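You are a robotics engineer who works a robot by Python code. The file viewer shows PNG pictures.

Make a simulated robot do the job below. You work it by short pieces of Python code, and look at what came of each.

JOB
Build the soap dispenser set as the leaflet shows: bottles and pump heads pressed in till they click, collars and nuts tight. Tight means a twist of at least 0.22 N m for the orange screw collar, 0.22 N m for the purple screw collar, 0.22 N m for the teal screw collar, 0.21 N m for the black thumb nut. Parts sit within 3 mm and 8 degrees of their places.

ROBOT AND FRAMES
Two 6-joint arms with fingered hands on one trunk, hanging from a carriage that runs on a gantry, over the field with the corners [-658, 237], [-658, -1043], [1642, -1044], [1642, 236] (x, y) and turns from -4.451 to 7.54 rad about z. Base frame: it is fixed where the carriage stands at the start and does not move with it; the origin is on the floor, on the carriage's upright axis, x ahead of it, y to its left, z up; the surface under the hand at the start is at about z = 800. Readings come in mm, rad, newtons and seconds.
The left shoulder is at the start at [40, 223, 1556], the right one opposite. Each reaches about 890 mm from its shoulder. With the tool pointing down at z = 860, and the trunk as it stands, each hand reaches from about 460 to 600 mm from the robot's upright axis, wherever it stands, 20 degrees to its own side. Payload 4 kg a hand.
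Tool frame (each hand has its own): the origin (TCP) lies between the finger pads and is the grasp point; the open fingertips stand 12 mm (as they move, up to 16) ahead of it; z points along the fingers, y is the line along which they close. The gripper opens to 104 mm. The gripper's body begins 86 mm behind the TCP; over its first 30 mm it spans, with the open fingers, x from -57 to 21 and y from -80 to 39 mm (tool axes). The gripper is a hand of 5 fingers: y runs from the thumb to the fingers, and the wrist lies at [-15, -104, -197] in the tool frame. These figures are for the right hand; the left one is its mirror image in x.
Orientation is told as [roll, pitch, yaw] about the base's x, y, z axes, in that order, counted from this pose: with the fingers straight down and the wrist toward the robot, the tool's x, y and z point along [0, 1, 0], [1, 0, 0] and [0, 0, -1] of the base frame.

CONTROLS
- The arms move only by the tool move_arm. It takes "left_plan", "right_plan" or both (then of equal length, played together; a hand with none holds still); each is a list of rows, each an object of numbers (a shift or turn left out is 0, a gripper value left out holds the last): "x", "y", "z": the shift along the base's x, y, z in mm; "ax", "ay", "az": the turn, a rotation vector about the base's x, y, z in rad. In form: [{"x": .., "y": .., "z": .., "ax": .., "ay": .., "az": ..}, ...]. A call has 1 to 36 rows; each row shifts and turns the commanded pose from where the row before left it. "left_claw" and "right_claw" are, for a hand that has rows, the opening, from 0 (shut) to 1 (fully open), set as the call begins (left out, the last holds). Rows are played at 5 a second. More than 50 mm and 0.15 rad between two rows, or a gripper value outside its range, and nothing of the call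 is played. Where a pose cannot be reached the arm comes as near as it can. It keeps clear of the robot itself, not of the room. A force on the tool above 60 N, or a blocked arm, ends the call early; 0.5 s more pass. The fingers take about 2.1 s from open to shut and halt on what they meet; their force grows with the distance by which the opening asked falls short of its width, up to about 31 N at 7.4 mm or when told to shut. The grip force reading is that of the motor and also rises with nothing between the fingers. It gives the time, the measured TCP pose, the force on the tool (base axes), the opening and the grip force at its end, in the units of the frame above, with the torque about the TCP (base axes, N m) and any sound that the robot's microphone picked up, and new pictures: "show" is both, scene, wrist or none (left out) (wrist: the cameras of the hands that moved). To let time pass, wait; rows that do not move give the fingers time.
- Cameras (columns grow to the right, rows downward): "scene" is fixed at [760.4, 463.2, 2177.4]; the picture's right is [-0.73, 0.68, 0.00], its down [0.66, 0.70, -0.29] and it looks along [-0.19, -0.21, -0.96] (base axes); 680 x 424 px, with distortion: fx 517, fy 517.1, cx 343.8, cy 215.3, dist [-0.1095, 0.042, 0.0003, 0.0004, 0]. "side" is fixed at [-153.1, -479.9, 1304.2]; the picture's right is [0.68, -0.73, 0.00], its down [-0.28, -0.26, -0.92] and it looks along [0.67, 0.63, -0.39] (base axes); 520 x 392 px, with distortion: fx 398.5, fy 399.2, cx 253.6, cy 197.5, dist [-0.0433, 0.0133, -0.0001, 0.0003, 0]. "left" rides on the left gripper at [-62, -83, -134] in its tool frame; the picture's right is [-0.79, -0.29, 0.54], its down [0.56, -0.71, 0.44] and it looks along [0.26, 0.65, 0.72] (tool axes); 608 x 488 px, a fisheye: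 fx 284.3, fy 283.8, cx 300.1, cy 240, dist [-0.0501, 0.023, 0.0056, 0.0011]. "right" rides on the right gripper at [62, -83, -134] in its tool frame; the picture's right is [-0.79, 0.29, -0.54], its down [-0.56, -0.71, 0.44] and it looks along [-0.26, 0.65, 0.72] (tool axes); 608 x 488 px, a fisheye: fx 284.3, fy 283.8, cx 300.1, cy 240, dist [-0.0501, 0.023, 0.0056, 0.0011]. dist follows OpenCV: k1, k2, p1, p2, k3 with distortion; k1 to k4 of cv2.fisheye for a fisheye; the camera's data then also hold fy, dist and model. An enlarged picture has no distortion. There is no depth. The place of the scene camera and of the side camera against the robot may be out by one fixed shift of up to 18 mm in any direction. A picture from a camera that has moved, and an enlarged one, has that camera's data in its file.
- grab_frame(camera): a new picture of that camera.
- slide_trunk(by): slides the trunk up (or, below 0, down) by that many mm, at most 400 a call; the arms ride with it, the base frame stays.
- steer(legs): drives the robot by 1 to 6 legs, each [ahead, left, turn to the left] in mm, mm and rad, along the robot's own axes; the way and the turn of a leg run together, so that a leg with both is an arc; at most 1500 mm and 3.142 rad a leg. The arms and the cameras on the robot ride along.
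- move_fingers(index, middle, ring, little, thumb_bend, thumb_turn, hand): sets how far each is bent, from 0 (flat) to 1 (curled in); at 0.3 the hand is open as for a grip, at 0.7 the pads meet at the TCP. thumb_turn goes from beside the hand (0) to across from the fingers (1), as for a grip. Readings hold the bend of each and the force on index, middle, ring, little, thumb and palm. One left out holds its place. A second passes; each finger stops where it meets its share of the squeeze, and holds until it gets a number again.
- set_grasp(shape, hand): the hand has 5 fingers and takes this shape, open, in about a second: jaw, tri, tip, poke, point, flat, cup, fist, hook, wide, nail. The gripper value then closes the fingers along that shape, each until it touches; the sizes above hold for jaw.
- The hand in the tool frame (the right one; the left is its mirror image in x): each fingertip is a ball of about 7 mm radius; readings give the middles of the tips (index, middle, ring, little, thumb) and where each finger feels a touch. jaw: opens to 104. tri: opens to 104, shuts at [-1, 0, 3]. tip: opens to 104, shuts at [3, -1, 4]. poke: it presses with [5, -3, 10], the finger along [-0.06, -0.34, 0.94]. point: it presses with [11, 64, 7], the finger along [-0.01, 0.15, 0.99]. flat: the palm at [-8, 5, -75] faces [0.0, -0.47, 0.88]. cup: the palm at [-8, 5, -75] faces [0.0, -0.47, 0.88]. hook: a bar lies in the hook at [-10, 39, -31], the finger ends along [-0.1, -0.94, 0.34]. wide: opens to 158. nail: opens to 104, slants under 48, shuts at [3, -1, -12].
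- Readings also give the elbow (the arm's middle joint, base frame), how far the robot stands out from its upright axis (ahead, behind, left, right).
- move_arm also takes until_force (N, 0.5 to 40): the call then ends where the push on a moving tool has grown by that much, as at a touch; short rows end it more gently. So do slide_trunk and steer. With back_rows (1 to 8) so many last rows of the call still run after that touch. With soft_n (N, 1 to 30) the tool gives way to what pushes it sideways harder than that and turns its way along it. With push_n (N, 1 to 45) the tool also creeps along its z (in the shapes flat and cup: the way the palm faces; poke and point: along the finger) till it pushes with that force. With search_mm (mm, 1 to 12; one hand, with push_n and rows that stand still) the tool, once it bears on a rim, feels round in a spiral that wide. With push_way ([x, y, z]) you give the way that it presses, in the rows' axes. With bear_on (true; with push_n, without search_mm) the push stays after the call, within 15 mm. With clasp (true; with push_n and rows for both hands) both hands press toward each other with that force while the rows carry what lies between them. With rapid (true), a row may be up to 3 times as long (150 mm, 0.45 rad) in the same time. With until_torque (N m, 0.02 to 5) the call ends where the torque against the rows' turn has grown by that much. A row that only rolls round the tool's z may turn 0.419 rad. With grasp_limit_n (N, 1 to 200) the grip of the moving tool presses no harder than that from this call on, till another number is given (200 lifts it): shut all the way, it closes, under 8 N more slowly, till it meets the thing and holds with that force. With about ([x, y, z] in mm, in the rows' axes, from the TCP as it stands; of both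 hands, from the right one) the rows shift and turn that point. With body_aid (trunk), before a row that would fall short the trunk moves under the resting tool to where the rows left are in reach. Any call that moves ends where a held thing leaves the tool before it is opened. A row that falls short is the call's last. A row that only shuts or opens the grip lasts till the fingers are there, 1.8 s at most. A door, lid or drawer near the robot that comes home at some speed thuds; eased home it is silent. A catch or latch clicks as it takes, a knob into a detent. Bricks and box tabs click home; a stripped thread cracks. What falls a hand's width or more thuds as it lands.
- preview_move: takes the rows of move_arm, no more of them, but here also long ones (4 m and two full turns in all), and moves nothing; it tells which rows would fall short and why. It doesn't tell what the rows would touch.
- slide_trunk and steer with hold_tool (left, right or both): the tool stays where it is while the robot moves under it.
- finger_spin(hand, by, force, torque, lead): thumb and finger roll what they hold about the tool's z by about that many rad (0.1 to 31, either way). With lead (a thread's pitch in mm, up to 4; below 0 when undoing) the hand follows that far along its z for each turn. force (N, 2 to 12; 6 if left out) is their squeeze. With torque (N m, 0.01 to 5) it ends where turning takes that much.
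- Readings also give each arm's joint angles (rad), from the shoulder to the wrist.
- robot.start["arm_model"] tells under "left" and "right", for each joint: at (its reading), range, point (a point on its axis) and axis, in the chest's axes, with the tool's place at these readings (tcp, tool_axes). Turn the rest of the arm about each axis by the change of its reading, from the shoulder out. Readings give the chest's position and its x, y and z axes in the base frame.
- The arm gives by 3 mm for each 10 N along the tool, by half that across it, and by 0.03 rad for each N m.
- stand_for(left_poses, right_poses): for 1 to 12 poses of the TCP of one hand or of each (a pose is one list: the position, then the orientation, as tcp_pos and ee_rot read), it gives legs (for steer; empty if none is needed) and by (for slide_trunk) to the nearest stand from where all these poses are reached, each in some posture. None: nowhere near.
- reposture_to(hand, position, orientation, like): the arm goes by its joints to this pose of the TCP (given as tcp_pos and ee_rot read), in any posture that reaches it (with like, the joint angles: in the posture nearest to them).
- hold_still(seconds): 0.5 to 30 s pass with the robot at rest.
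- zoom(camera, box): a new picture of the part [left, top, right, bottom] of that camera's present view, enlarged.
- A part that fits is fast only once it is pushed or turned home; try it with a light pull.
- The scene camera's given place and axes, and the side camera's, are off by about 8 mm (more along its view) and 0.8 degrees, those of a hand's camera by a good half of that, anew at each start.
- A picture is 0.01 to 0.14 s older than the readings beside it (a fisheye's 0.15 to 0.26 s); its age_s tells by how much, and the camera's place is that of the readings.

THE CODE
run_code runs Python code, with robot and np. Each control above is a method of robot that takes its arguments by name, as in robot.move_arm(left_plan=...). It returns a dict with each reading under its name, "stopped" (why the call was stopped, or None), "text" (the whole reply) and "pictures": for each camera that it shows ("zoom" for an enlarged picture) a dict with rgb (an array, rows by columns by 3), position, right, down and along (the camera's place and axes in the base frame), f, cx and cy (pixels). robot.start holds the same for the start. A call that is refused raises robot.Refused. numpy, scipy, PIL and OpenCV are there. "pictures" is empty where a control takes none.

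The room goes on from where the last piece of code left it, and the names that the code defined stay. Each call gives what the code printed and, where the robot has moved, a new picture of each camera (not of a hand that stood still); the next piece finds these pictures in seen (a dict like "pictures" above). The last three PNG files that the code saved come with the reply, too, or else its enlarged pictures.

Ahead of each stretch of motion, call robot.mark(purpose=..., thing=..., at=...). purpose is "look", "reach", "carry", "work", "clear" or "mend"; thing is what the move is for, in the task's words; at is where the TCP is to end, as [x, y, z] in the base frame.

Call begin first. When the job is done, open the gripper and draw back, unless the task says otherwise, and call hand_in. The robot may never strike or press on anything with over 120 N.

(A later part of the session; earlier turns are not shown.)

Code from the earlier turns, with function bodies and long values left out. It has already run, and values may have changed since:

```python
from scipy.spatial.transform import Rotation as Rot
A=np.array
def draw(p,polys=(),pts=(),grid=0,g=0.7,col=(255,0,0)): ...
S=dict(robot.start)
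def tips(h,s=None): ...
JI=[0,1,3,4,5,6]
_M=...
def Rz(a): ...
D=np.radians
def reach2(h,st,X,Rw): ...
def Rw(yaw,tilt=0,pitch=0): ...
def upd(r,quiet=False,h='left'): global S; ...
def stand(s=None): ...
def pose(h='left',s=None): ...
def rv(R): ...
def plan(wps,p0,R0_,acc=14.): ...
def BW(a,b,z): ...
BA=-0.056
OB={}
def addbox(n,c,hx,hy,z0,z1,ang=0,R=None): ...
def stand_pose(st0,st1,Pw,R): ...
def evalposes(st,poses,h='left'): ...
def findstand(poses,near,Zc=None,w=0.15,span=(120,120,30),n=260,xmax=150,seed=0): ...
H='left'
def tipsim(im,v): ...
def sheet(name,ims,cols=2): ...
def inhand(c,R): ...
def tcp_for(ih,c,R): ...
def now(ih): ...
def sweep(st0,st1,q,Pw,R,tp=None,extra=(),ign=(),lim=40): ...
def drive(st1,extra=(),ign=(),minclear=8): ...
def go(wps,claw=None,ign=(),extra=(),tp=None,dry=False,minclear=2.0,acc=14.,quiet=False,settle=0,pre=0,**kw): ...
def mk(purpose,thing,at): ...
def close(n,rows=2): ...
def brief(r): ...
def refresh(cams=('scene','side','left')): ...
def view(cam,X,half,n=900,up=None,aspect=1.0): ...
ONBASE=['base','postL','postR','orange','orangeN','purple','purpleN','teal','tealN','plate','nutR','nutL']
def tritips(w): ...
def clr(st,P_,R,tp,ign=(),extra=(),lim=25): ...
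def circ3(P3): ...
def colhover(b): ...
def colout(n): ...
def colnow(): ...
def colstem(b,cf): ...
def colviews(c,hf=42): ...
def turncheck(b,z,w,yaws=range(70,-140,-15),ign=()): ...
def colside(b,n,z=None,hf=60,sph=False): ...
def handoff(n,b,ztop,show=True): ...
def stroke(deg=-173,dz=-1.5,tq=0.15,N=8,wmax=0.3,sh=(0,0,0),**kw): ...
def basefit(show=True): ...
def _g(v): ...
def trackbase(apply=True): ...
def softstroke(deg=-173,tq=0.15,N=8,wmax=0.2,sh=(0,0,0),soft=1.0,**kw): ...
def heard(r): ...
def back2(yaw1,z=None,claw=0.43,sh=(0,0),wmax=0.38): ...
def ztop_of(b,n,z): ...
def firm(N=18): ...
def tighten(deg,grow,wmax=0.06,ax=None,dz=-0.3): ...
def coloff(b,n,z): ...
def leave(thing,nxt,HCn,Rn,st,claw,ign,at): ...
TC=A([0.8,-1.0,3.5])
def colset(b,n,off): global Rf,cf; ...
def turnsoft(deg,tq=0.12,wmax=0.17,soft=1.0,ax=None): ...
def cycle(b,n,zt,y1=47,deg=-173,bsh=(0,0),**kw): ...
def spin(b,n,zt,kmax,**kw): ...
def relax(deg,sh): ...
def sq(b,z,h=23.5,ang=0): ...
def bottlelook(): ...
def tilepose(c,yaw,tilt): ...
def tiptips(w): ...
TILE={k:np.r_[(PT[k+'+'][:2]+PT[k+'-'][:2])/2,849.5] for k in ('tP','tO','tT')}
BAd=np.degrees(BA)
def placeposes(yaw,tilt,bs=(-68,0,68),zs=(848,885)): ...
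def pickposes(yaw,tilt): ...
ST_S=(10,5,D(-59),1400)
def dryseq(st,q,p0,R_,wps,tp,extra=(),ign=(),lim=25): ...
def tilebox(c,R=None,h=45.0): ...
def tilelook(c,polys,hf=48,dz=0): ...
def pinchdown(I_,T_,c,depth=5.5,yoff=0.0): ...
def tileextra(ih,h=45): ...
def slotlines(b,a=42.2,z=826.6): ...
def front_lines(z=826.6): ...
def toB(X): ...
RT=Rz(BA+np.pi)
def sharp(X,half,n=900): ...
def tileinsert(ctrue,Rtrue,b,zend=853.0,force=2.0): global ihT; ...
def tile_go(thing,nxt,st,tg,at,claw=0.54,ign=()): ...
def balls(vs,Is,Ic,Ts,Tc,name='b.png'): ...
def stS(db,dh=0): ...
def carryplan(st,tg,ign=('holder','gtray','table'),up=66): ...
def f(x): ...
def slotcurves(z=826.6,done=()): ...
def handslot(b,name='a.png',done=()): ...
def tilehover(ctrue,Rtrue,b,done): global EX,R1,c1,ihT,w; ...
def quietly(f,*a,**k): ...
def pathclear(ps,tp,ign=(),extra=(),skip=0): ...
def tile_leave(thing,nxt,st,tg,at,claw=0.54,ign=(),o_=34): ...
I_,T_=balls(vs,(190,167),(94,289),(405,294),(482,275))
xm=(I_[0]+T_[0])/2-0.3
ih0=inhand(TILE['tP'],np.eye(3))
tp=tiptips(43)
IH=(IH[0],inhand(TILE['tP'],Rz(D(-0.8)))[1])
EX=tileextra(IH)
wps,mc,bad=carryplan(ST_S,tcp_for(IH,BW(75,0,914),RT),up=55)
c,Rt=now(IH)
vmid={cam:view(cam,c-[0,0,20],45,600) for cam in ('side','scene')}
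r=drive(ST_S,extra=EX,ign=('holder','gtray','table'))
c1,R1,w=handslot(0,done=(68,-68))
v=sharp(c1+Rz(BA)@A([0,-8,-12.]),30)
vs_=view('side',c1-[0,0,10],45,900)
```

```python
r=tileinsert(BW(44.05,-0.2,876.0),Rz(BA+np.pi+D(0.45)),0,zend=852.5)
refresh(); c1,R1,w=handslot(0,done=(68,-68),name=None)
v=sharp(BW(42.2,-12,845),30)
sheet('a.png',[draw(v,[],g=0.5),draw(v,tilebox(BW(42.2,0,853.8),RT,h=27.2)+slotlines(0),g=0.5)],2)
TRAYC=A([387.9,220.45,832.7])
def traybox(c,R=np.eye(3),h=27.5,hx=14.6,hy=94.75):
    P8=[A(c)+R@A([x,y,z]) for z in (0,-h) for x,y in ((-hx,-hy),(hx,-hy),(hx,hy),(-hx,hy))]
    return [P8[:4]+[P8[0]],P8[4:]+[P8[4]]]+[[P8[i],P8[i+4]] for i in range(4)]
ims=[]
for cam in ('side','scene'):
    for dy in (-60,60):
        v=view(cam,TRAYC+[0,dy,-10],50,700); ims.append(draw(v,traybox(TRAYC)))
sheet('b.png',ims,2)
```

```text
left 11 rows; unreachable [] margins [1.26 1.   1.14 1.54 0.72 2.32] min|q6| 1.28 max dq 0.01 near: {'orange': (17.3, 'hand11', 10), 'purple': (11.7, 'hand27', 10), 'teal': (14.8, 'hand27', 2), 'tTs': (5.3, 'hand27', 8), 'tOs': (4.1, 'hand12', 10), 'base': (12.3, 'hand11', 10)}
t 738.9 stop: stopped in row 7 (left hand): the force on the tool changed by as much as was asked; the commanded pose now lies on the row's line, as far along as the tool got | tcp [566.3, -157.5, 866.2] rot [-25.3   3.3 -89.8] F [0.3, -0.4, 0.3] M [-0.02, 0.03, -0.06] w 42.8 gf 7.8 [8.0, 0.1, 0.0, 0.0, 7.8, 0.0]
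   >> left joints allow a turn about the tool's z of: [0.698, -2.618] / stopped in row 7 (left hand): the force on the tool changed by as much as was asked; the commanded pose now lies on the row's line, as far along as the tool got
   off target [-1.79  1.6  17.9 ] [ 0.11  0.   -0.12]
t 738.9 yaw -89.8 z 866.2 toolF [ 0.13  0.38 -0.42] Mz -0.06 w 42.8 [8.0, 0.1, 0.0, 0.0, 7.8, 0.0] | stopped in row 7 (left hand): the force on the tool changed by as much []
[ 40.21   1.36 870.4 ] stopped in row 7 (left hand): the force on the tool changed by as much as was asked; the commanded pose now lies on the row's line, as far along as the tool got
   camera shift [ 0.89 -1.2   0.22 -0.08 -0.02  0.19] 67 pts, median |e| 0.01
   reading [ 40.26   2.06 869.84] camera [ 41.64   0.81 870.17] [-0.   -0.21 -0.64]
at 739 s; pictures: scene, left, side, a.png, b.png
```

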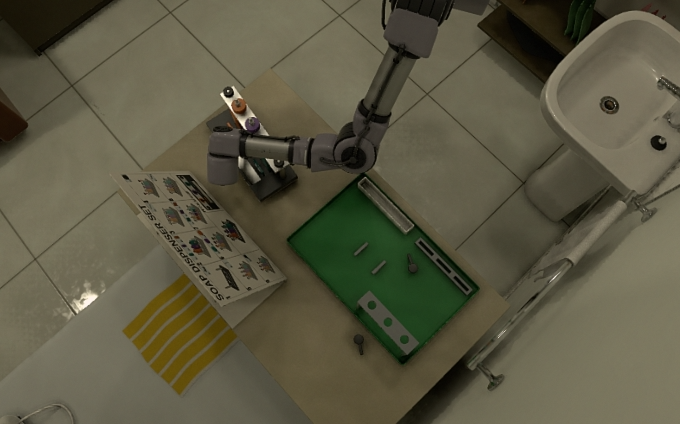

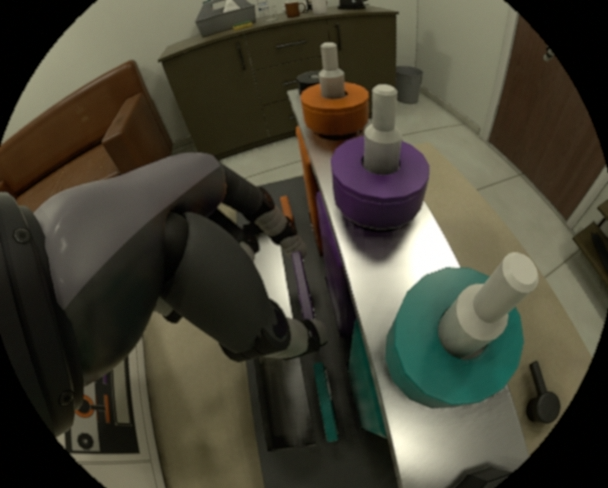

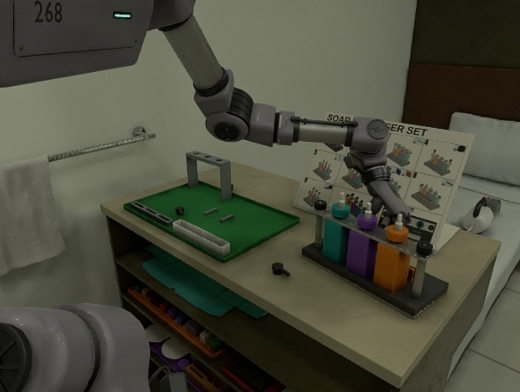

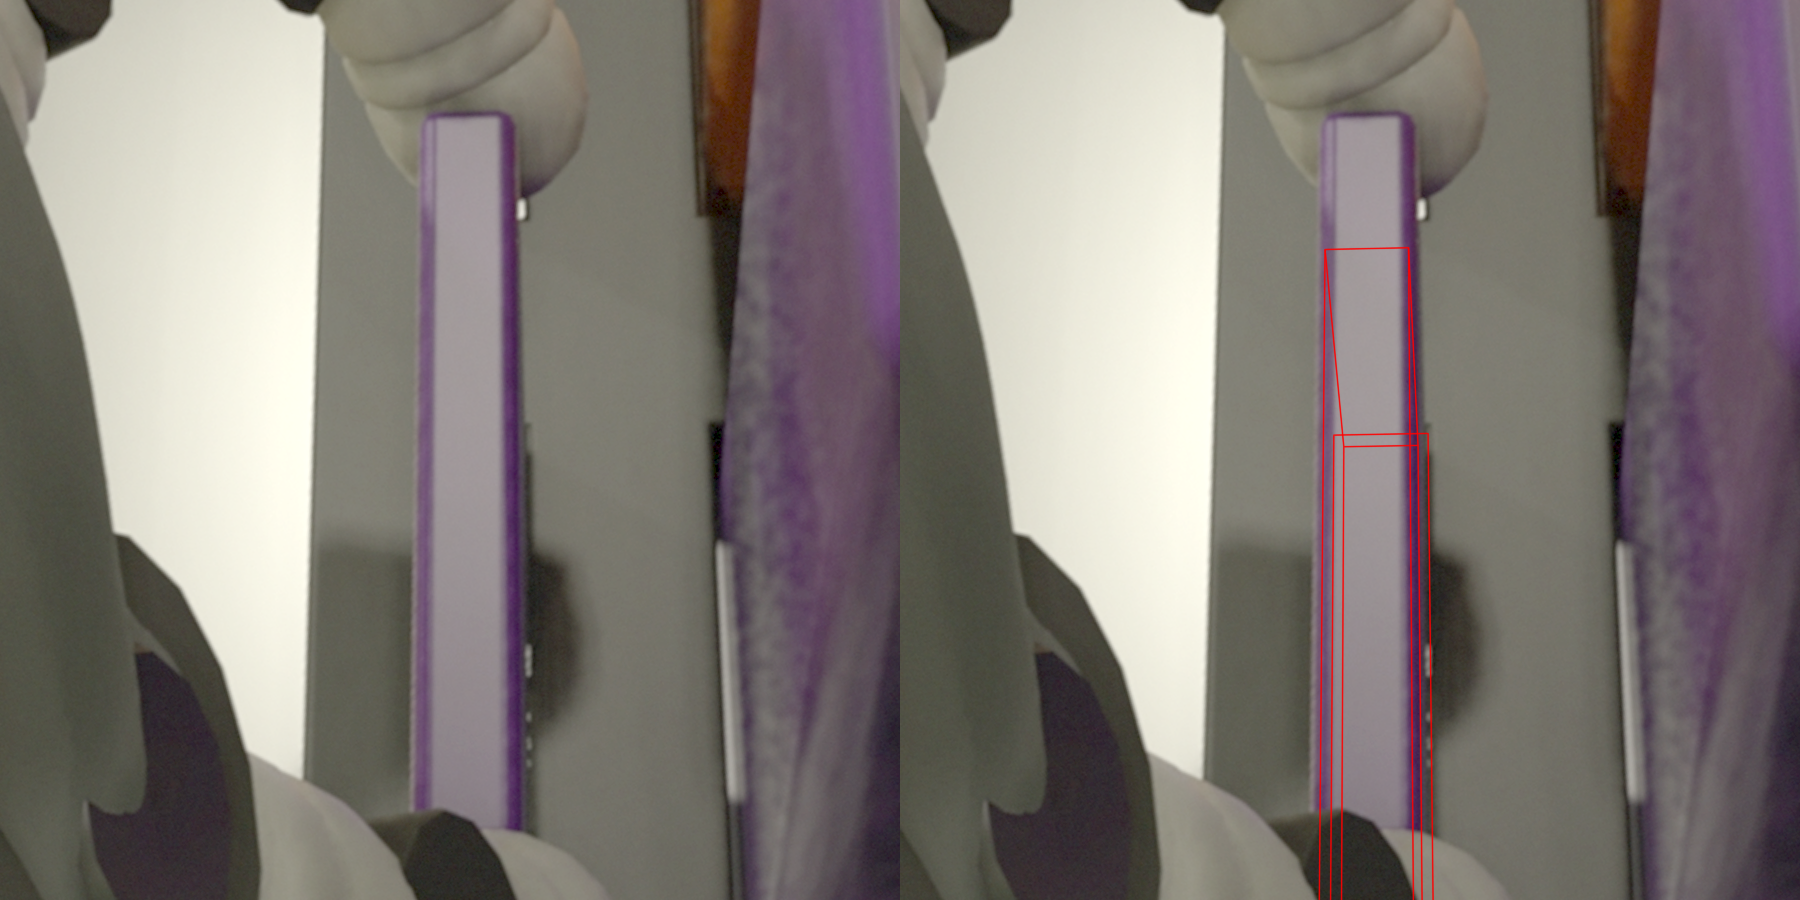

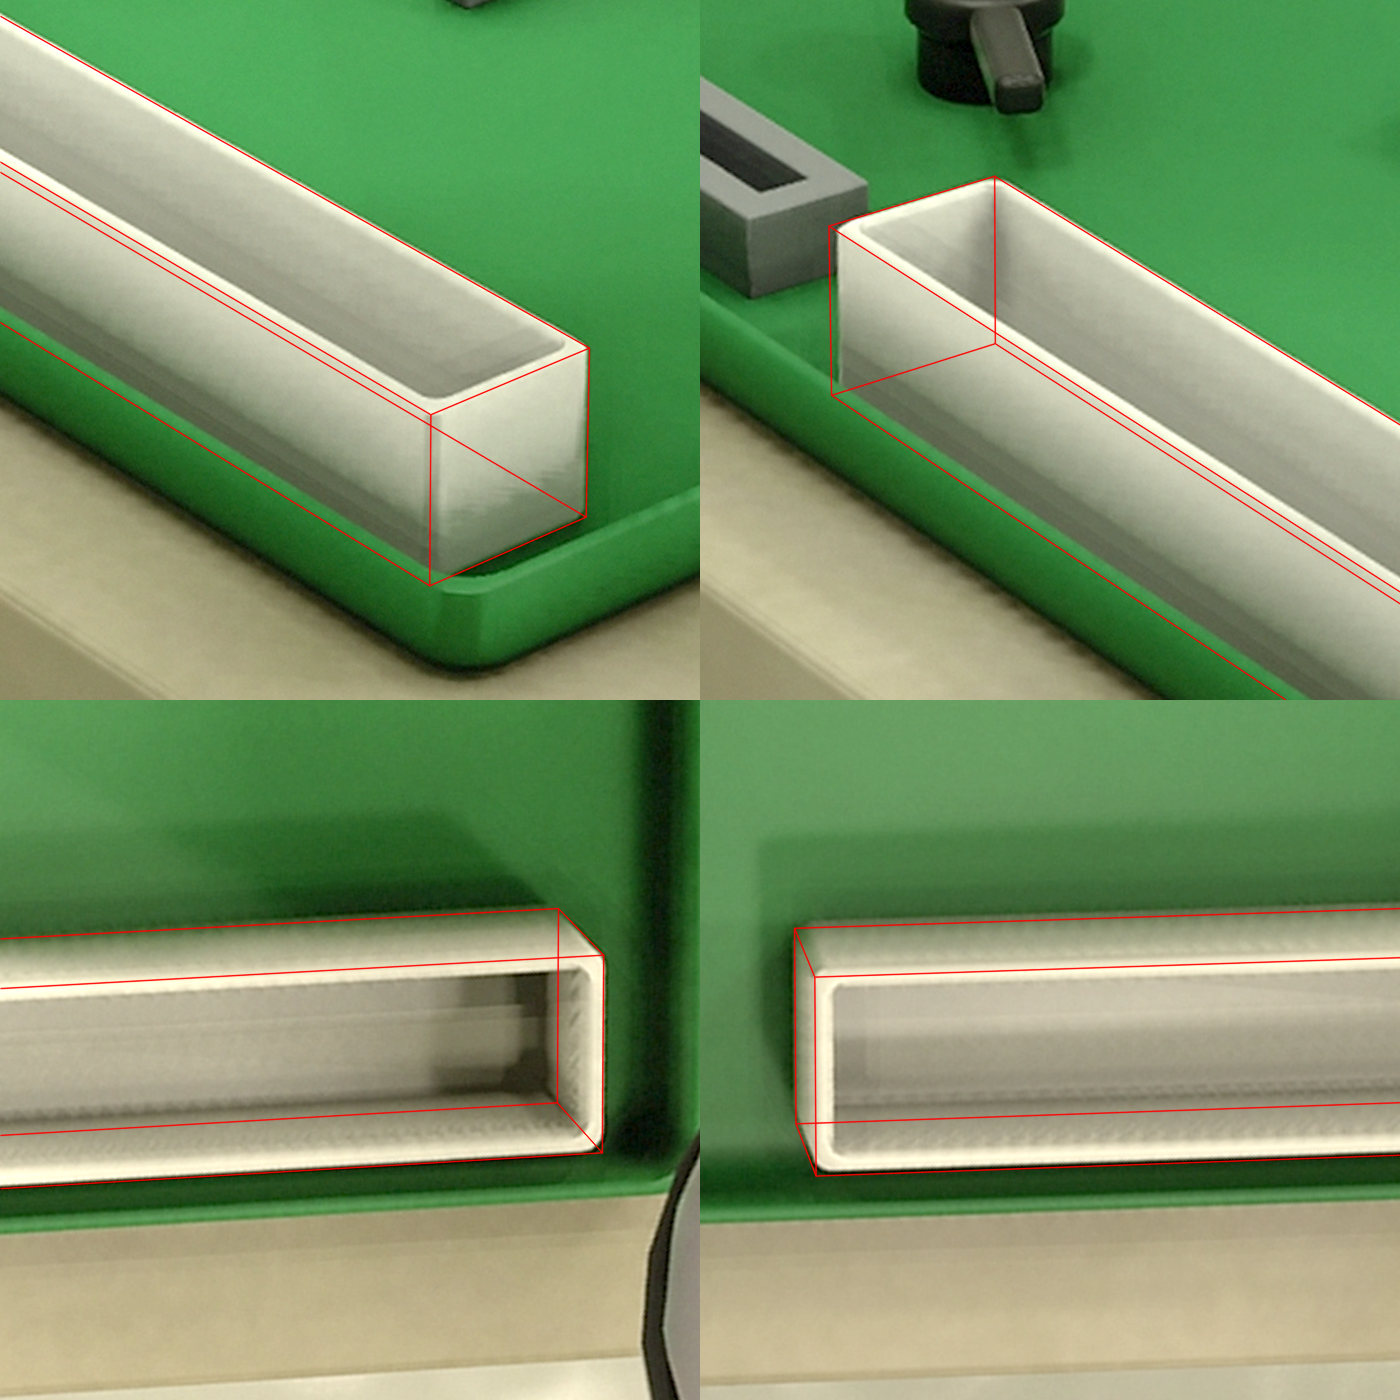

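```python
p0,R_=pose(); d=Rz(BA)@A([0.45,-1.45,0.3])
r=go([(p0+d,R_,0.9,0.4),(p0+d+[0,0,-4],R_,1.4,1),(p0+d+[0,0,-18.5],R_,3)],acc=2,until_force=2.0,minclear=-30); brief(r)
refresh(); c1,R1,w=handslot(0,done=(68,-68),name=None)
v=sharp(BW(42.2,-12,845),30)
sheet('a.png',[draw(v,[],g=0.5),draw(v,tilebox(BW(42.2,0,853.8),RT,h=27.2)+slotlines(0),g=0.5)],2)
```

```text
left 10 rows; unreachable [] margins [1.26 1.   1.15 1.55 0.72 2.33] min|q6| 1.28 max dq 0.01 near: {'orange': (16.0, 'hand11', 1), 'purple': (10.3, 'hand27', 0), 'purpleN': (24.3, 'hand27', 9), 'teal': (14.5, 'hand27', 0), 'tTs': (6.8, 'hand27', 9), 'tOs': (3.2, 'hand12', 9), 'base': (11.6, 'hand27', 9)}
t 741.7 stop: stopped in row 10 (left hand): the force on the tool changed by as much as was asked; the commanded pose now lies on the row's line, as far along as the tool got | tcp [568.5, -158.6, 848.7] rot [-25.3   3.3 -89.8] F [0.5, 1.1, 0.8] M [-0.01, 0.0, -0.03] w 42.9 gf 8.1 [7.5, 0.0, 0.0, 0.0, 7.6, 0.0]
   >> left joints allow a turn about the tool's z of: [0.524, -2.967] / stopped in row 10 (left hand): the force on the tool changed by as much as was asked; the commanded pose now lies on the row's line, as far along as the tool got
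   off target [1.94 0.4  0.7 ] [0. 0. 0.]
t 741.7 yaw -89.8 z 848.7 toolF [ 0.14 -1.14 -0.88] Mz -0.03 w 42.9 [7.5, 0.0, 0.0, 0.0, 7.6, 0.0] | stopped in row 10 (left hand): the force on the tool changed by as muc []
   camera shift [ 0.08 -2.17  0.45 -0.14  0.    0.16] 66 pts, median |e| 0.05
   reading [ 42.58   1.26 852.34] camera [ 43.19  -1.21 852.97] [ 0.06 -0.23 -0.68]
at 742 s; pictures: scene, left, side, a.png
```

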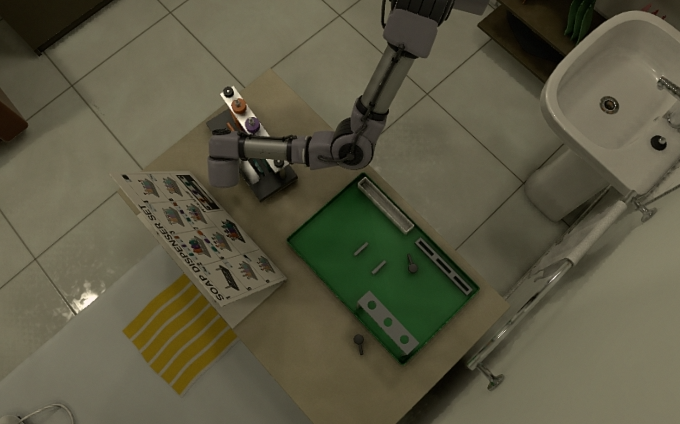

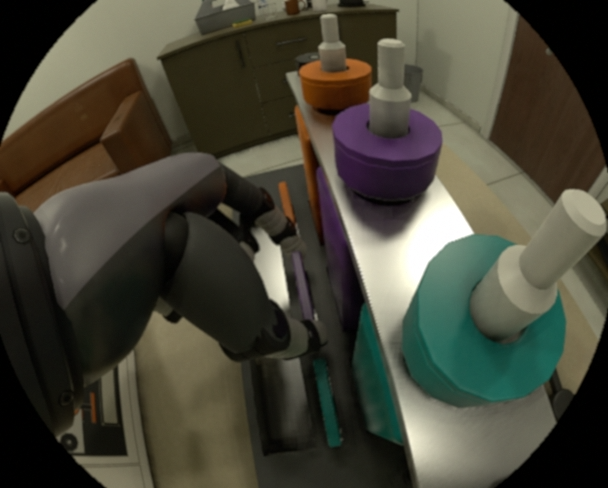

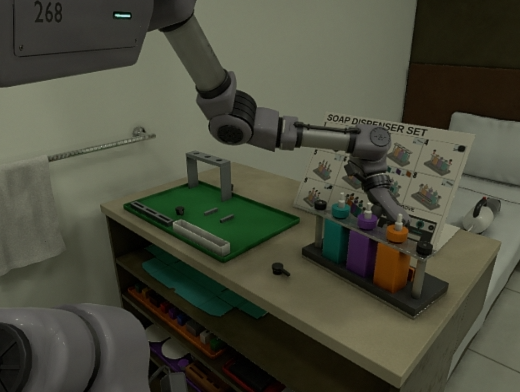

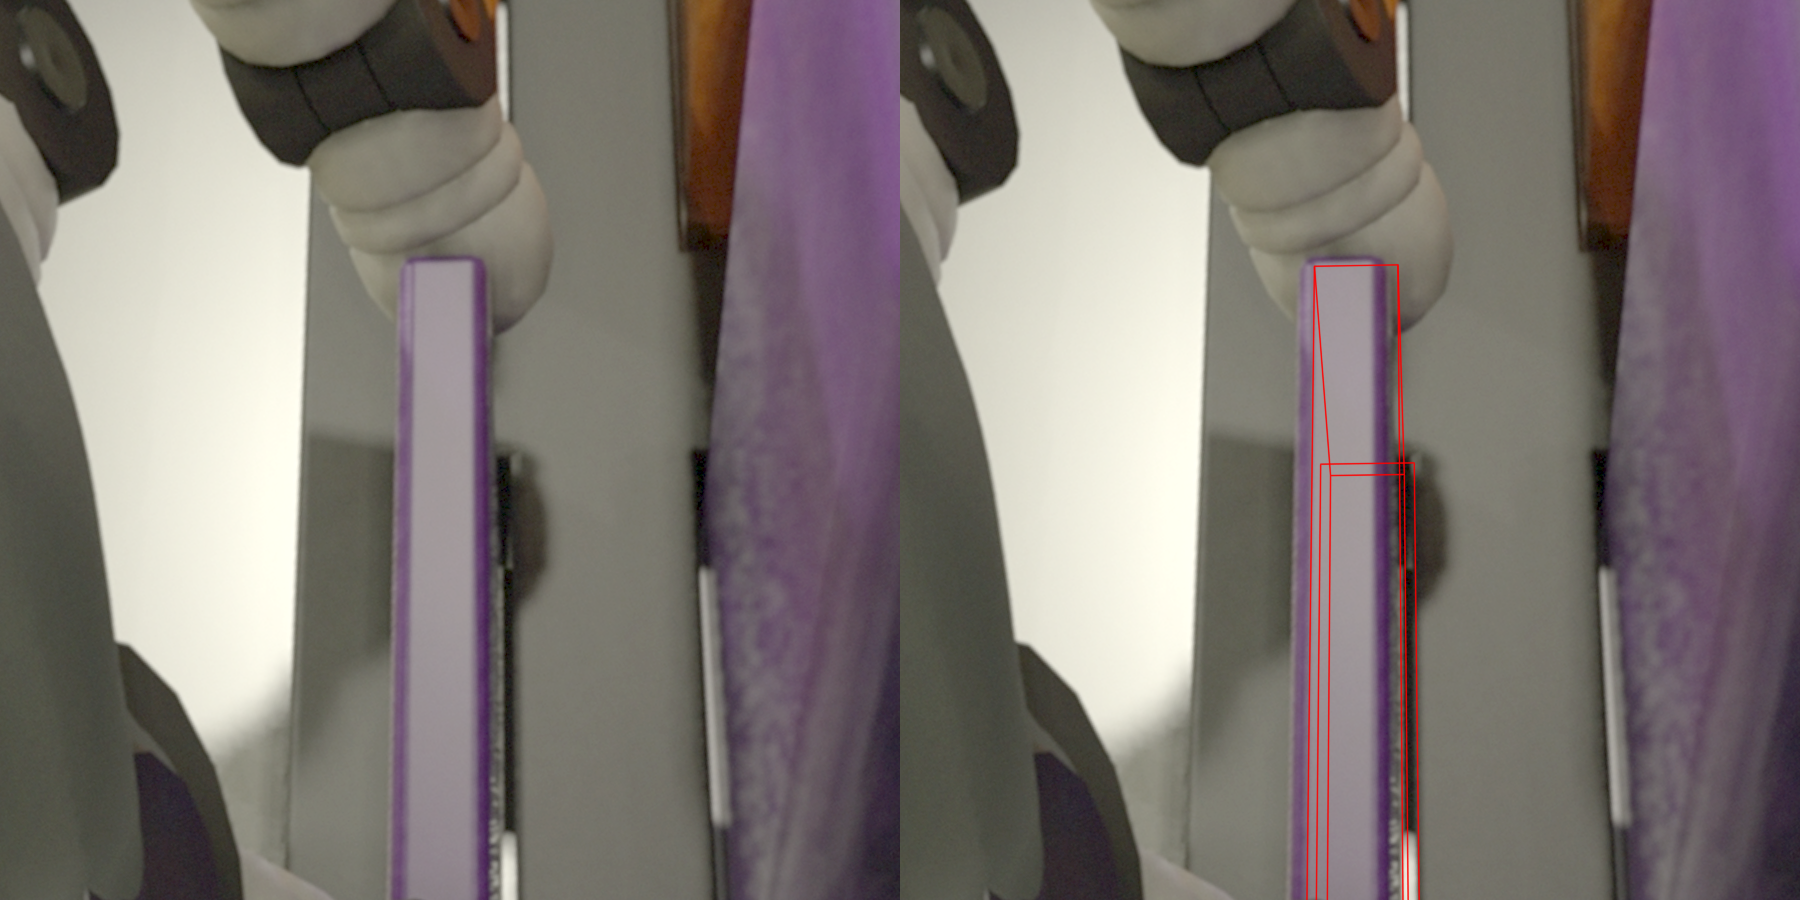

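```python
addbox('tPs',BW(42.2,0,0),2.75,23.75,809,853.8,BA); ONBASE.append('tPs')
print(OB['leaflet']); print(S['left_joint angles'],_M['left'][3],JI)
```

```text
(array([795., -24., 934.]), array([  3., 210., 156.]), array([[ 0.87,  0.  ,  0.49],
       [ 0.  ,  1.  ,  0.  ],
       [-0.49,  0.  ,  0.87]]))
[0.134, 0.599, 0.0, 1.288, 1.3, -1.278, -0.675] [[-1.15  2.97]
 [-0.4   2.57]
 [ 0.    0.  ]
 [ 0.03  2.51]
 [-2.86  2.86]
 [-2.01  2.01]
 [-3.    3.  ]] [0, 1, 3, 4, 5, 6]
at 742 s; pictures: none, as the robot has not moved
```

```python
def wallpose(c,yaw,tilt=0,pitch=0):
    R=Rw(yaw,tilt,pitch); return A(c,float)-R@TC,R
tpw=tritips(0)
for tilt in (0,-10):
    PL=[wallpose(BW(83.7,0,z),BAd+180,tilt) for z in (833,870,910)]
    for near in ((150,-150,D(-70),1400),(100,0,D(-70),1400),(150,100,D(-80),1400)):
        st=findstand(PL,near,n=120,xmax=200,w=0.08)
        print('   ',tilt,clr(st,*PL[0],tpw,lim=40), np.round(reach2(H,st,*PL[0])[0],2))
```

```text
stand [  64. -143.  -66. 1400.] [0.3  0.34 0.29]
    0 (0.3, {'table': (24, 'hand15'), 'base': (-1, 'hand15'), 'orange': (30, 'hand22'), 'purple': (12, 'hand17'), 'purpleN': (23, 'hand17'), 'teal': (37, 'hand13'), 'plate': (31, 'hand18'), 'colPn': (36, 'hand8'), 'tTs': (30, 'hand13'), 'tOs': (24, 'hand21'), 'tPs': (5, 'hand16')}) [-0.19  0.81  0.    1.49  1.34 -1.71 -2.21]
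stand [ 185.   64.  -82. 1400.] [0.4  0.42 0.4 ]
    0 (0.4, {'table': (24, 'hand15'), 'base': (-1, 'hand15'), 'orange': (30, 'hand22'), 'purple': (12, 'hand17'), 'purpleN': (23, 'hand17'), 'teal': (37, 'hand13'), 'plate': (31, 'hand18'), 'colPn': (36, 'hand8'), 'tTs': (30, 'hand13'), 'tOs': (24, 'hand21'), 'tPs': (5, 'hand16')}) [-0.19  0.65  0.    1.68  1.28 -1.61 -1.79]
stand [ 153.  103.  -86. 1400.] [0.41 0.43 0.4 ]
    0 (0.41, {'table': (24, 'hand15'), 'base': (-1, 'hand15'), 'orange': (30, 'hand22'), 'purple': (12, 'hand17'), 'purpleN': (23, 'hand17'), 'teal': (37, 'hand13'), 'plate': (31, 'hand18'), 'colPn': (36, 'hand8'), 'tTs': (30, 'hand13'), 'tOs': (24, 'hand21'), 'tPs': (5, 'hand16')}) [-0.11  0.71  0.    1.52  1.34 -1.6  -1.85]
stand [ 152.  -86.  -74. 1400.] [0.29 0.34 0.29]
    -10 (0.29, {'table': (23, 'hand15'), 'base': (-3, 'hand15'), 'orange': (26, 'hand17'), 'purple': (12, 'hand17'), 'purpleN': (23, 'hand17'), 'plate': (32, 'hand8'), 'colOn': (40, 'hand8'), 'colPn': (38, 'hand7'), 'tTs': (33, 'hand12'), 'tOs': (17, 'hand21'), 'tPs': (4, 'hand17')}) [-0.32  0.72  0.    1.74  1.26 -1.72 -1.82]
stand [  97.   -6.  -82. 1400.] [0.31 0.36 0.31]
    -10 (0.31, {'table': (23, 'hand15'), 'base': (-3, 'hand15'), 'orange': (26, 'hand17'), 'purple': (12, 'hand17'), 'purpleN': (23, 'hand17'), 'plate': (32, 'hand8'), 'colOn': (40, 'hand8'), 'colPn': (38, 'hand7'), 'tTs': (33, 'hand12'), 'tOs': (17, 'hand21'), 'tPs': (4, 'hand17')}) [-0.19  0.8   0.    1.47  1.37 -1.69 -1.9 ]
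stand [ 101.   35.  -85. 1400.] [0.32 0.36 0.32]
    -10 (0.32, {'table': (23, 'hand15'), 'base': (-3, 'hand15'), 'orange': (26, 'hand17'), 'purple': (12, 'hand17'), 'purpleN': (23, 'hand17'), 'plate': (32, 'hand8'), 'colOn': (40, 'hand8'), 'colPn': (38, 'hand7'), 'tTs': (33, 'hand12'), 'tOs': (17, 'hand21'), 'tPs': (4, 'hand17')}) [-0.15  0.8   0.    1.42  1.38 -1.68 -1.88]
at 742 s; pictures: none, as the robot has not moved
```

```python
TRAYC=A([388.2,220.45,832.7]); TRA=D(-0.25)
PK=[wallpose(A([401.5,220.4,z]),180) for z in (826.5,860,900)]
for near in ((-50,200,D(-70),1400),(-100,150,D(-60),1400),(0,220,D(-85),1400),(-20,100,D(-45),1400)):
    for dz in (0,):
        print(np.round(near,2),evalposes(near,PK))
best=[]
for x in (-150,-100,-50,0,50):
    for y in (50,130,220):
        for h in (-30,-45,-60,-75):
            e=evalposes((x,y,D(h),1400),PK[:1]); best.append((round(float(e.min()),2),x,y,h))
print(sorted(best,reverse=True)[:15])
```

```text
[ -50.    200.     -1.22 1400.  ] [ 0.38  0.19 -0.3 ]
[-100.    150.     -1.05 1400.  ] [0.44 0.35 0.16]
[   0.    220.     -1.48 1400.  ] [-0.3 -0.3 -0.3]
[ -20.    100.     -0.79 1400.  ] [0.14 0.15 0.21]
[(0.42, 0, 130, -60), (0.42, -50, 130, -60), (0.42, -100, 130, -60), (0.39, 50, 130, -60), (0.39, -150, 130, -60), (0.34, 50, 50, -45), (0.34, 0, 220, -60), (0.33, -50, 220, -60), (0.33, -50, 220, -75), (0.33, -100, 220, -75), (0.33, -150, 220, -75), (0.33, -150, 50, -60), (0.32, -100, 50, -60), (0.31, 50, 220, -60), (0.3, 0, 50, -45)]
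at 742 s; pictures: none, as the robot has not moved
```

```python
PK=[wallpose(A([401.5,220.4,z]),180) for z in (826.5,880)]
PL=[wallpose(BW(83.7,0,z),BAd+180) for z in (833,880)]
st=findstand(PK+PL,(60,110,D(-68),1400),n=200,xmax=200,w=0.03)
for P_ in PK+PL: print(clr(st,*P_,tpw,lim=40), np.round(reach2(H,st,*P_)[0],2))
stA=findstand(PK+[wallpose(A([401.5,220.4,900]),180)],(10,60,D(-59),1400),n=150,xmax=200,w=0.1)
for P_ in PK: print(clr(stA,*P_,tpw,lim=60), np.round(reach2(H,stA,*P_)[0],2))
```

```text
stand [ 199.  242.  -73. 1400.] [0.3  0.11 0.16 0.12]
(0.3, {'table': (18, 'hand15'), 'gtray': (14, 'hand15'), 'rim1': (21, 'hand16'), 'tray': (-14, 'hand15')}) [-0.76  0.04  0.    2.21  0.65 -1.64 -1.86]
(0.11, {'tray': (39, 'hand15')}) [-0.81  0.06  0.    2.4   0.67 -1.74 -1.76]
(0.16, {'table': (24, 'hand15'), 'base': (-1, 'hand15'), 'orange': (30, 'hand22'), 'purple': (12, 'hand17'), 'purpleN': (23, 'hand17'), 'teal': (37, 'hand13'), 'plate': (31, 'hand18'), 'colPn': (36, 'hand8'), 'tTs': (30, 'hand13'), 'tOs': (24, 'hand21'), 'tPs': (5, 'hand16')}) [ 0.7   0.13  0.    0.66  0.65 -1.71 -2.13]
(0.12, {'orange': (31, 'hand17'), 'purple': (12, 'hand17'), 'purpleN': (23, 'hand17'), 'teal': (37, 'hand13'), 'plate': (14, 'hand17'), 'pumpP': (36, 'hand18'), 'colOn': (38, 'hand22'), 'colPn': (21, 'hand17'), 'tPs': (33, 'hand15')}) [ 0.61  0.15  0.    0.98  0.71 -1.89 -1.98]
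stand [-105.  185.  -59. 1400.] [0.32 0.39 0.32]
(0.32, {'table': (18, 'hand15'), 'gtray': (14, 'hand15'), 'rim1': (21, 'hand16'), 'tray': (-14, 'hand15')}) [-0.24  0.76  0.    1.58  1.31 -1.69 -2.14]
(0.39, {'tray': (39, 'hand15')}) [-0.34  0.95  0.    1.76  1.5  -1.61 -2.01]
at 742 s; pictures: none, as the robot has not moved
```

```python
print(pose()[0],stand(),S['left_fingertips'])
p0,R_=pose(); out=Rz(BA)@A([1.,0,0]); tp=tiptips(52)
HT=wallpose(A([401.5,220.4,885]),180)
res=[]
for stA in ((-60,150,D(-60),1400),(-100,150,D(-60),1400),(-80,100,D(-58),1400),(-120,120,D(-56),1400),(-30,100,D(-58),1400)):
    pe,Re=stand_pose(stA,stand(),*HT)
    Rm=Rot.from_rotvec(rv(Re@R_.T)*0.5).as_matrix()@R_
    for mid in (BW(110,130,920),BW(95,160,915)):
        wps=[(p0+[0,0,18]+out*1,R_,7,6),(p0+out*34+[0,0,60],R_,20,16),(mid,Rm,42,60),(pe,Re,42)]
        ps=plan(wps,p0,R_); wst,bad,q=pathclear(ps,tp,ign=('tPs',),skip=7)
        print(np.round(stA,2),pe,len(ps),wst,bad,np.round(q,2),round(quietly(sweep,stand(),stA,q,pe,Re,tp=tritips(104)),1),evalposes(stA,PK))
```

```text
[ 568.5 -158.6  848.7] (9.2, 5.1, np.float64(-1.0343213762791634), 1401.0) [[-8.0, 28.8, 4.6], [10.0, -3.2, -59.4], [27.0, -3.1, -65.5], [43.1, -7.2, -71.6], [0.1, -30.3, 3.3]]
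[ -60.    150.     -1.05 1400.  ] [468.75  82.22 889.5 ] 20 (-3.8, 'plate', 'hand12', 13) 0 [-0.71  1.22  0.    1.95  1.67 -1.21 -1.99] 45.3 [0.45 0.23]
[ -60.    150.     -1.05 1400.  ] [468.75  82.22 889.5 ] 20 (2.9, 'nutL', 'hand25', 15) 0 [-0.71  1.22  0.    1.95  1.67 -1.21 -1.99] 45.3 [0.45 0.23]
[-100.    150.     -1.05 1400.  ] [508.74  82.74 889.5 ] 20 (5.6, 'nutL', 'hand21', 15) 0 [-0.59  1.18  0.    1.82  1.69 -1.34 -2.07] 44.2 [0.44 0.27]
[-100.    150.     -1.05 1400.  ] [508.74  82.74 889.5 ] 20 (11.9, 'plate', 'hand12', 13) 0 [-0.59  1.18  0.    1.82  1.69 -1.34 -2.07] 44.2 [0.44 0.27]
[ -80.    100.     -1.01 1400.  ] [492.25 115.69 889.5 ] 21 (5.9, 'plate', 'hand12', 14) 0 [-0.82  1.37  0.    1.87  1.82 -1.11 -2.16] 45.3 [0.4  0.15]
[ -80.    100.     -1.01 1400.  ] [492.25 115.69 889.5 ] 21 (13.0, 'plate', 'hand12', 13) 0 [-0.82  1.37  0.    1.87  1.82 -1.11 -2.16] 45.3 [0.4  0.15]
[-120.    120.     -0.98 1400.  ] [534.62  76.52 889.5 ] 21 (6.4, 'plate', 'hand12', 14) 0 [-0.44  1.09  0.    1.72  1.61 -1.53 -2.14] 35.8 [0.35 0.32]
[-120.    120.     -0.98 1400.  ] [534.62  76.52 889.5 ] 21 (16.0, 'nutL', 'hand25', 17) 0 [-0.44  1.09  0.    1.72  1.61 -1.53 -2.14] 35.8 [0.35 0.32]
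[ -30.    100.     -1.01 1400.  ] [442.27 116.79 889.5 ] 21 (3.7, 'nutL', 'hand21', 15) 0 [-1.    1.49  0.    2.03  1.81 -0.86 -2.07] 45.3 [0.4  0.08]
[ -30.    100.     -1.01 1400.  ] [442.27 116.79 889.5 ] 21 (7.4, 'plate', 'hand12', 13) 0 [-1.    1.49  0.    2.03  1.81 -0.86 -2.07] 45.3 [0.4  0.08]
at 742 s; pictures: none, as the robot has not moved
```

```python
for stA in ((-100,150,D(-60),1400),(-110,135,D(-57),1400),(-105,160,D(-59),1400)):
    pe,Re=stand_pose(stA,stand(),*HT)
    for mid,fr in ((BW(110,190,910),0.5),(BW(110,190,910),0.75),(BW(120,200,905),0.6),(BW(105,205,905),0.35)):
        Rm=Rot.from_rotvec(rv(Re@R_.T)*fr).as_matrix()@R_
        wps=[(p0+[0,0,18]+out*1,R_,7,6),(p0+out*40+[0,0,60],R_,20,20),(mid,Rm,42,70),(pe,Re,42)]
        ps=plan(wps,p0,R_); wst,bad,q=pathclear(ps,tp,ign=('tPs',),skip=7)
        print(np.round(stA,2),pe,fr,len(ps),wst,bad,np.round(q,2),round(quietly(sweep,stand(),stA,q,pe,Re,tp=tritips(104)),1))
```

```text
[-100.    150.     -1.05 1400.  ] [508.74  82.74 889.5 ] 0.5 21 (22.7, 'plate', 'hand25', 16) 0 [-0.59  1.18  0.    1.82  1.69 -1.34 -2.07] 44.2
[-100.    150.     -1.05 1400.  ] [508.74  82.74 889.5 ] 0.75 21 (22.3, 'plate', 'hand25', 17) 0 [-0.59  1.18  0.    1.82  1.69 -1.34 -2.07] 44.2
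[-100.    150.     -1.05 1400.  ] [508.74  82.74 889.5 ] 0.6 21 (25.1, 'nutL', 'hand26', 17) 0 [-0.59  1.18  0.    1.82  1.69 -1.34 -2.07] 44.2
[-100.    150.     -1.05 1400.  ] [508.74  82.74 889.5 ] 0.35 21 (24.9, 'nutL', 'hand26', 16) 0 [-0.59  1.18  0.    1.82  1.69 -1.34 -2.07] 44.2
[-110.    135.     -0.99 1400.  ] [522.7   71.08 889.5 ] 0.5 21 (18.0, 'nutL', 'hand25', 17) 0 [-0.47  1.09  0.    1.77  1.61 -1.5  -2.1 ] 31.2
[-110.    135.     -0.99 1400.  ] [522.7   71.08 889.5 ] 0.75 21 (19.7, 'nutL', 'hand25', 18) 0 [-0.47  1.09  0.    1.77  1.61 -1.5  -2.1 ] 31.2
[-110.    135.     -0.99 1400.  ] [522.7   71.08 889.5 ] 0.6 21 (19.8, 'nutL', 'hand26', 17) 0 [-0.47  1.09  0.    1.77  1.61 -1.5  -2.1 ] 31.2
[-110.    135.     -0.99 1400.  ] [522.7   71.08 889.5 ] 0.35 21 (20.4, 'nutL', 'hand26', 16) 0 [-0.47  1.09  0.    1.77  1.61 -1.5  -2.1 ] 31.2
[-105.    160.     -1.03 1400.  ] [514.97  63.99 889.5 ] 0.5 21 (12.2, 'nutL', 'hand25', 17) 0 [-0.47  1.09  0.    1.79  1.61 -1.47 -2.05] 26.0
[-105.    160.     -1.03 1400.  ] [514.97  63.99 889.5 ] 0.75 21 (13.7, 'nutL', 'hand25', 18) 0 [-0.47  1.09  0.    1.79  1.61 -1.47 -2.05] 26.0
[-105.    160.     -1.03 1400.  ] [514.97  63.99 889.5 ] 0.6 21 (14.5, 'nutL', 'hand25', 17) 0 [-0.47  1.09  0.    1.79  1.61 -1.47 -2.05] 26.0
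[-105.    160.     -1.03 1400.  ] [514.97  63.99 889.5 ] 0.35 21 (15.3, 'nutL', 'hand26', 16) 0 [-0.47  1.09  0.    1.79  1.61 -1.47 -2.05] 26.0
at 742 s; pictures: none, as the robot has not moved
```

```python
stA=(-95,138,D(-60),1400); pe,Re=stand_pose(stA,stand(),*HT)
Rm=Rot.from_rotvec(rv(Re@R_.T)*0.6).as_matrix()@R_
wps=[(p0+[0,0,18]+out*0.5,R_,7,5),(p0+out*40+[0,0,60],R_,20,20),(BW(120,208,905),Rm,42,70),(pe,Re,42)]
ps=plan(wps,p0,R_); wst,bad,q=pathclear(ps,tp,ign=('tPs',),skip=7); print(pe,wst); assert wst[0]>22 and not bad
mk('clear','purple label tile',p0+out*40+[0,0,60])
r=go(wps,claw=0.485,tp=tp,pre=2,ign=('tPs','tOs','tTs')); print(heard(r)); assert not r['stopped']
mk('reach','drip tray',PK[0][0])
r=upd(robot.set_grasp(shape='tri',hand='left'))
r=drive(stA); print(heard(r))
refresh(); trackbase()
ims=[]
v=view('scene',BW(45,0,840),110,900); ims.append(draw(v,sum([tilebox(BW(42.2,b,853.8),RT,h=27.2) for b in (-68,0,68)],[])+front_lines()))
v=view('scene',TRAYC,110,900); ims.append(tipsim(draw(v,traybox(TRAYC,Rz(TRA))),v))
sheet('a.png',ims,2)
```

```text
[503.59  94.67 889.5 ] (34.3, 'nutL', 'hand26', 17)
left 21 rows; unreachable [] margins [0.48 1.01 0.68 1.11 0.21 0.91] min|q6| 1.25 max dq 0.18 near: {'base': (19.7, 'hand27', 0), 'orange': (15.4, 'hand11', 0), 'purple': (13.4, 'hand27', 0), 'teal': (13.4, 'hand27', 0)}
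t 747.4 stop: None | tcp [501.7, 93.0, 890.1] rot [   0.4   -0.3 -179.3] F [0.0, -0.2, -0.1] M [-0.01, 0.01, -0.01] w 50.5 gf 0.0 [0.0, 0.1, 0.0, 0.0, 0.0, 0.0]
   >> left joints allow a turn about the tool's z of: [0.873, -0.524]
   off target [-1.89 -1.67  0.6 ] [-0.4   0.28 -0.07]
[]
t 748.3 stop: None | tcp [502.1, 93.1, 890.2] rot [   0.4   -0.3 -179.2] F [1.2, 0.1, -0.1] M [-0.01, 0.0, -0.01] w 96.5 gf 0.0 [0.0, 0.0, 0.0, 0.1, 0.1, 0.0]
sweep [-167.35  -22.71   -0.01] near: {}
t 750.1 stop: None | tcp [400.2, 219.1, 890.3] rot [   0.3   -0.3 -180. ] F [-0.3, 0.1, -0.4] M [-0.02, -0.02, 0.04] w 98.5 gf 0.1 [0.0, 0.0, 0.0, 0.0, 0.0, 0.0]
   stand [ -92.4  136.2  -59.9 1400.1]
[]
   base corners off [('side', 'bc1'), ('scene', 'bc2'), ('side', 'bc3'), ('scene', 'bc3'), ('side', 'bc4')] [[0.0, -0.0], [0.1, -0.2], [0.1, 0.1], [0.1, 0.2], [0.1, 0.2]]
at 750 s; pictures: scene, right, left, side, a.png
```

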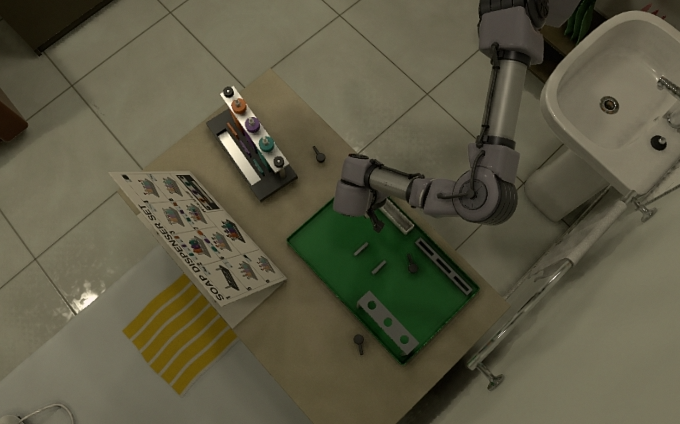

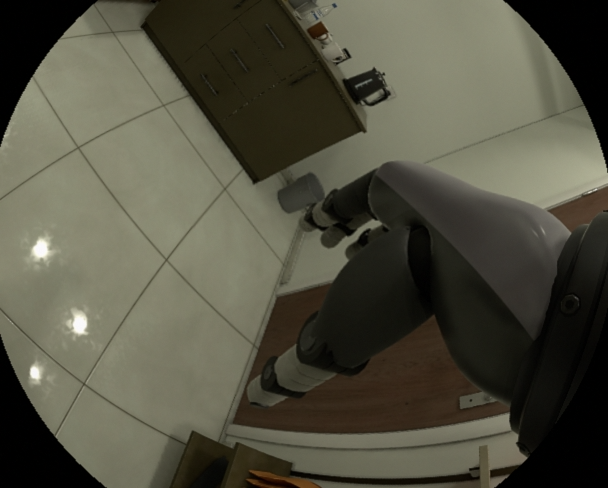

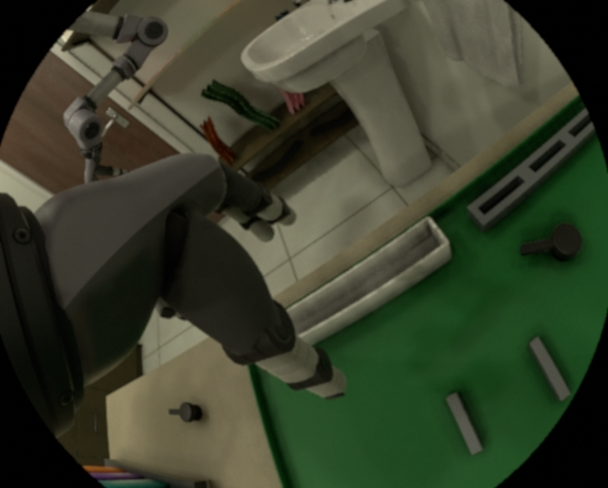

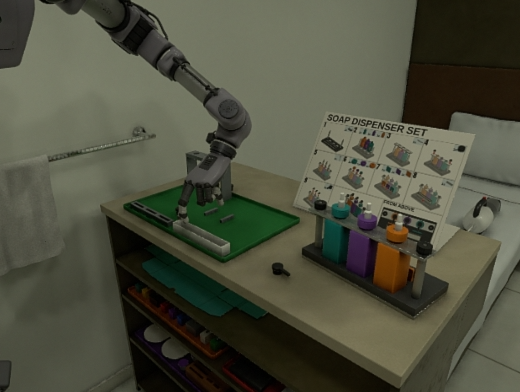

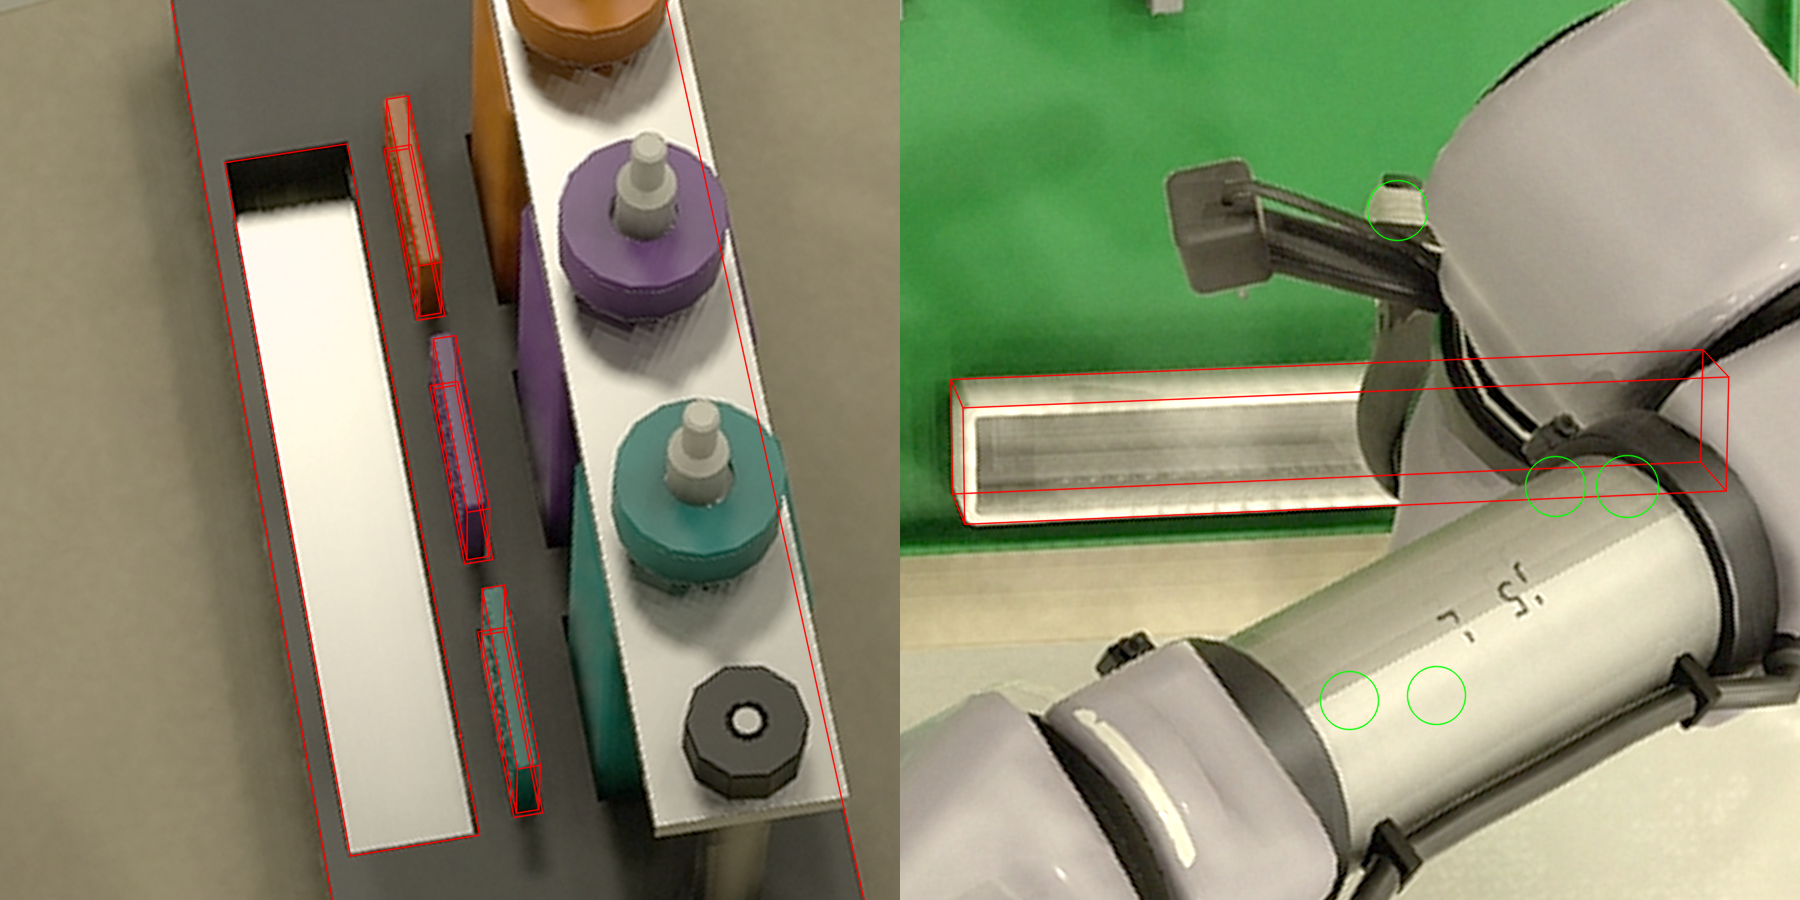

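```python
Ph,Rh=wallpose(A([401.8,220.4,844.5]),180+np.degrees(TRA))
r=go([(Ph,Rh,5.5)],claw=0.095,tp=tritips(10),acc=3,settle=3,minclear=0); print(heard(r)); print(S['left_fingertips'])
refresh(); ims=[]; vs={}
for cam in ('side','left'):
    v=view(cam,A([398,220.4,836]),40,800); vs[cam]=v; ims.append(tipsim(draw(v,traybox(TRAYC,Rz(TRA))),v))
sheet('a.png',ims,2); print(tips('left'))
```

```text
left 8 rows; unreachable [] margins [0.5  1.35 0.68 1.14 0.57 0.87] min|q6| 1.28 max dq 0.04 near: {'tray': (3.8, 'hand15', 7)}
t 752.5 stop: None | tcp [401.6, 221.6, 846.7] rot [   0.    -0.1 -179.9] F [0.0, 0.2, -0.4] M [0.0, 0.0, -0.01] w 8.8 gf 0.0 [0.1, 0.0, 0.1, 0.0, 0.1, 0.1]
   >> left joints allow a turn about the tool's z of: [0.873, -1.222]
   off target [ 0.8  0.4 -1.3] [0.   0.11 0.34]
[]
[[-6.5, 11.7, 4.3], [9.9, 12.0, 4.3], [26.2, -6.2, -55.1], [41.5, -9.1, -61.5], [0.2, -13.2, 2.8]]
[[389.88 228.08 842.42]
 [389.61 211.68 842.42]
 [407.95 195.41 901.79]
 [410.89 180.11 908.18]
 [414.79 221.42 843.87]]
at 753 s; pictures: scene, left, side, a.png
```

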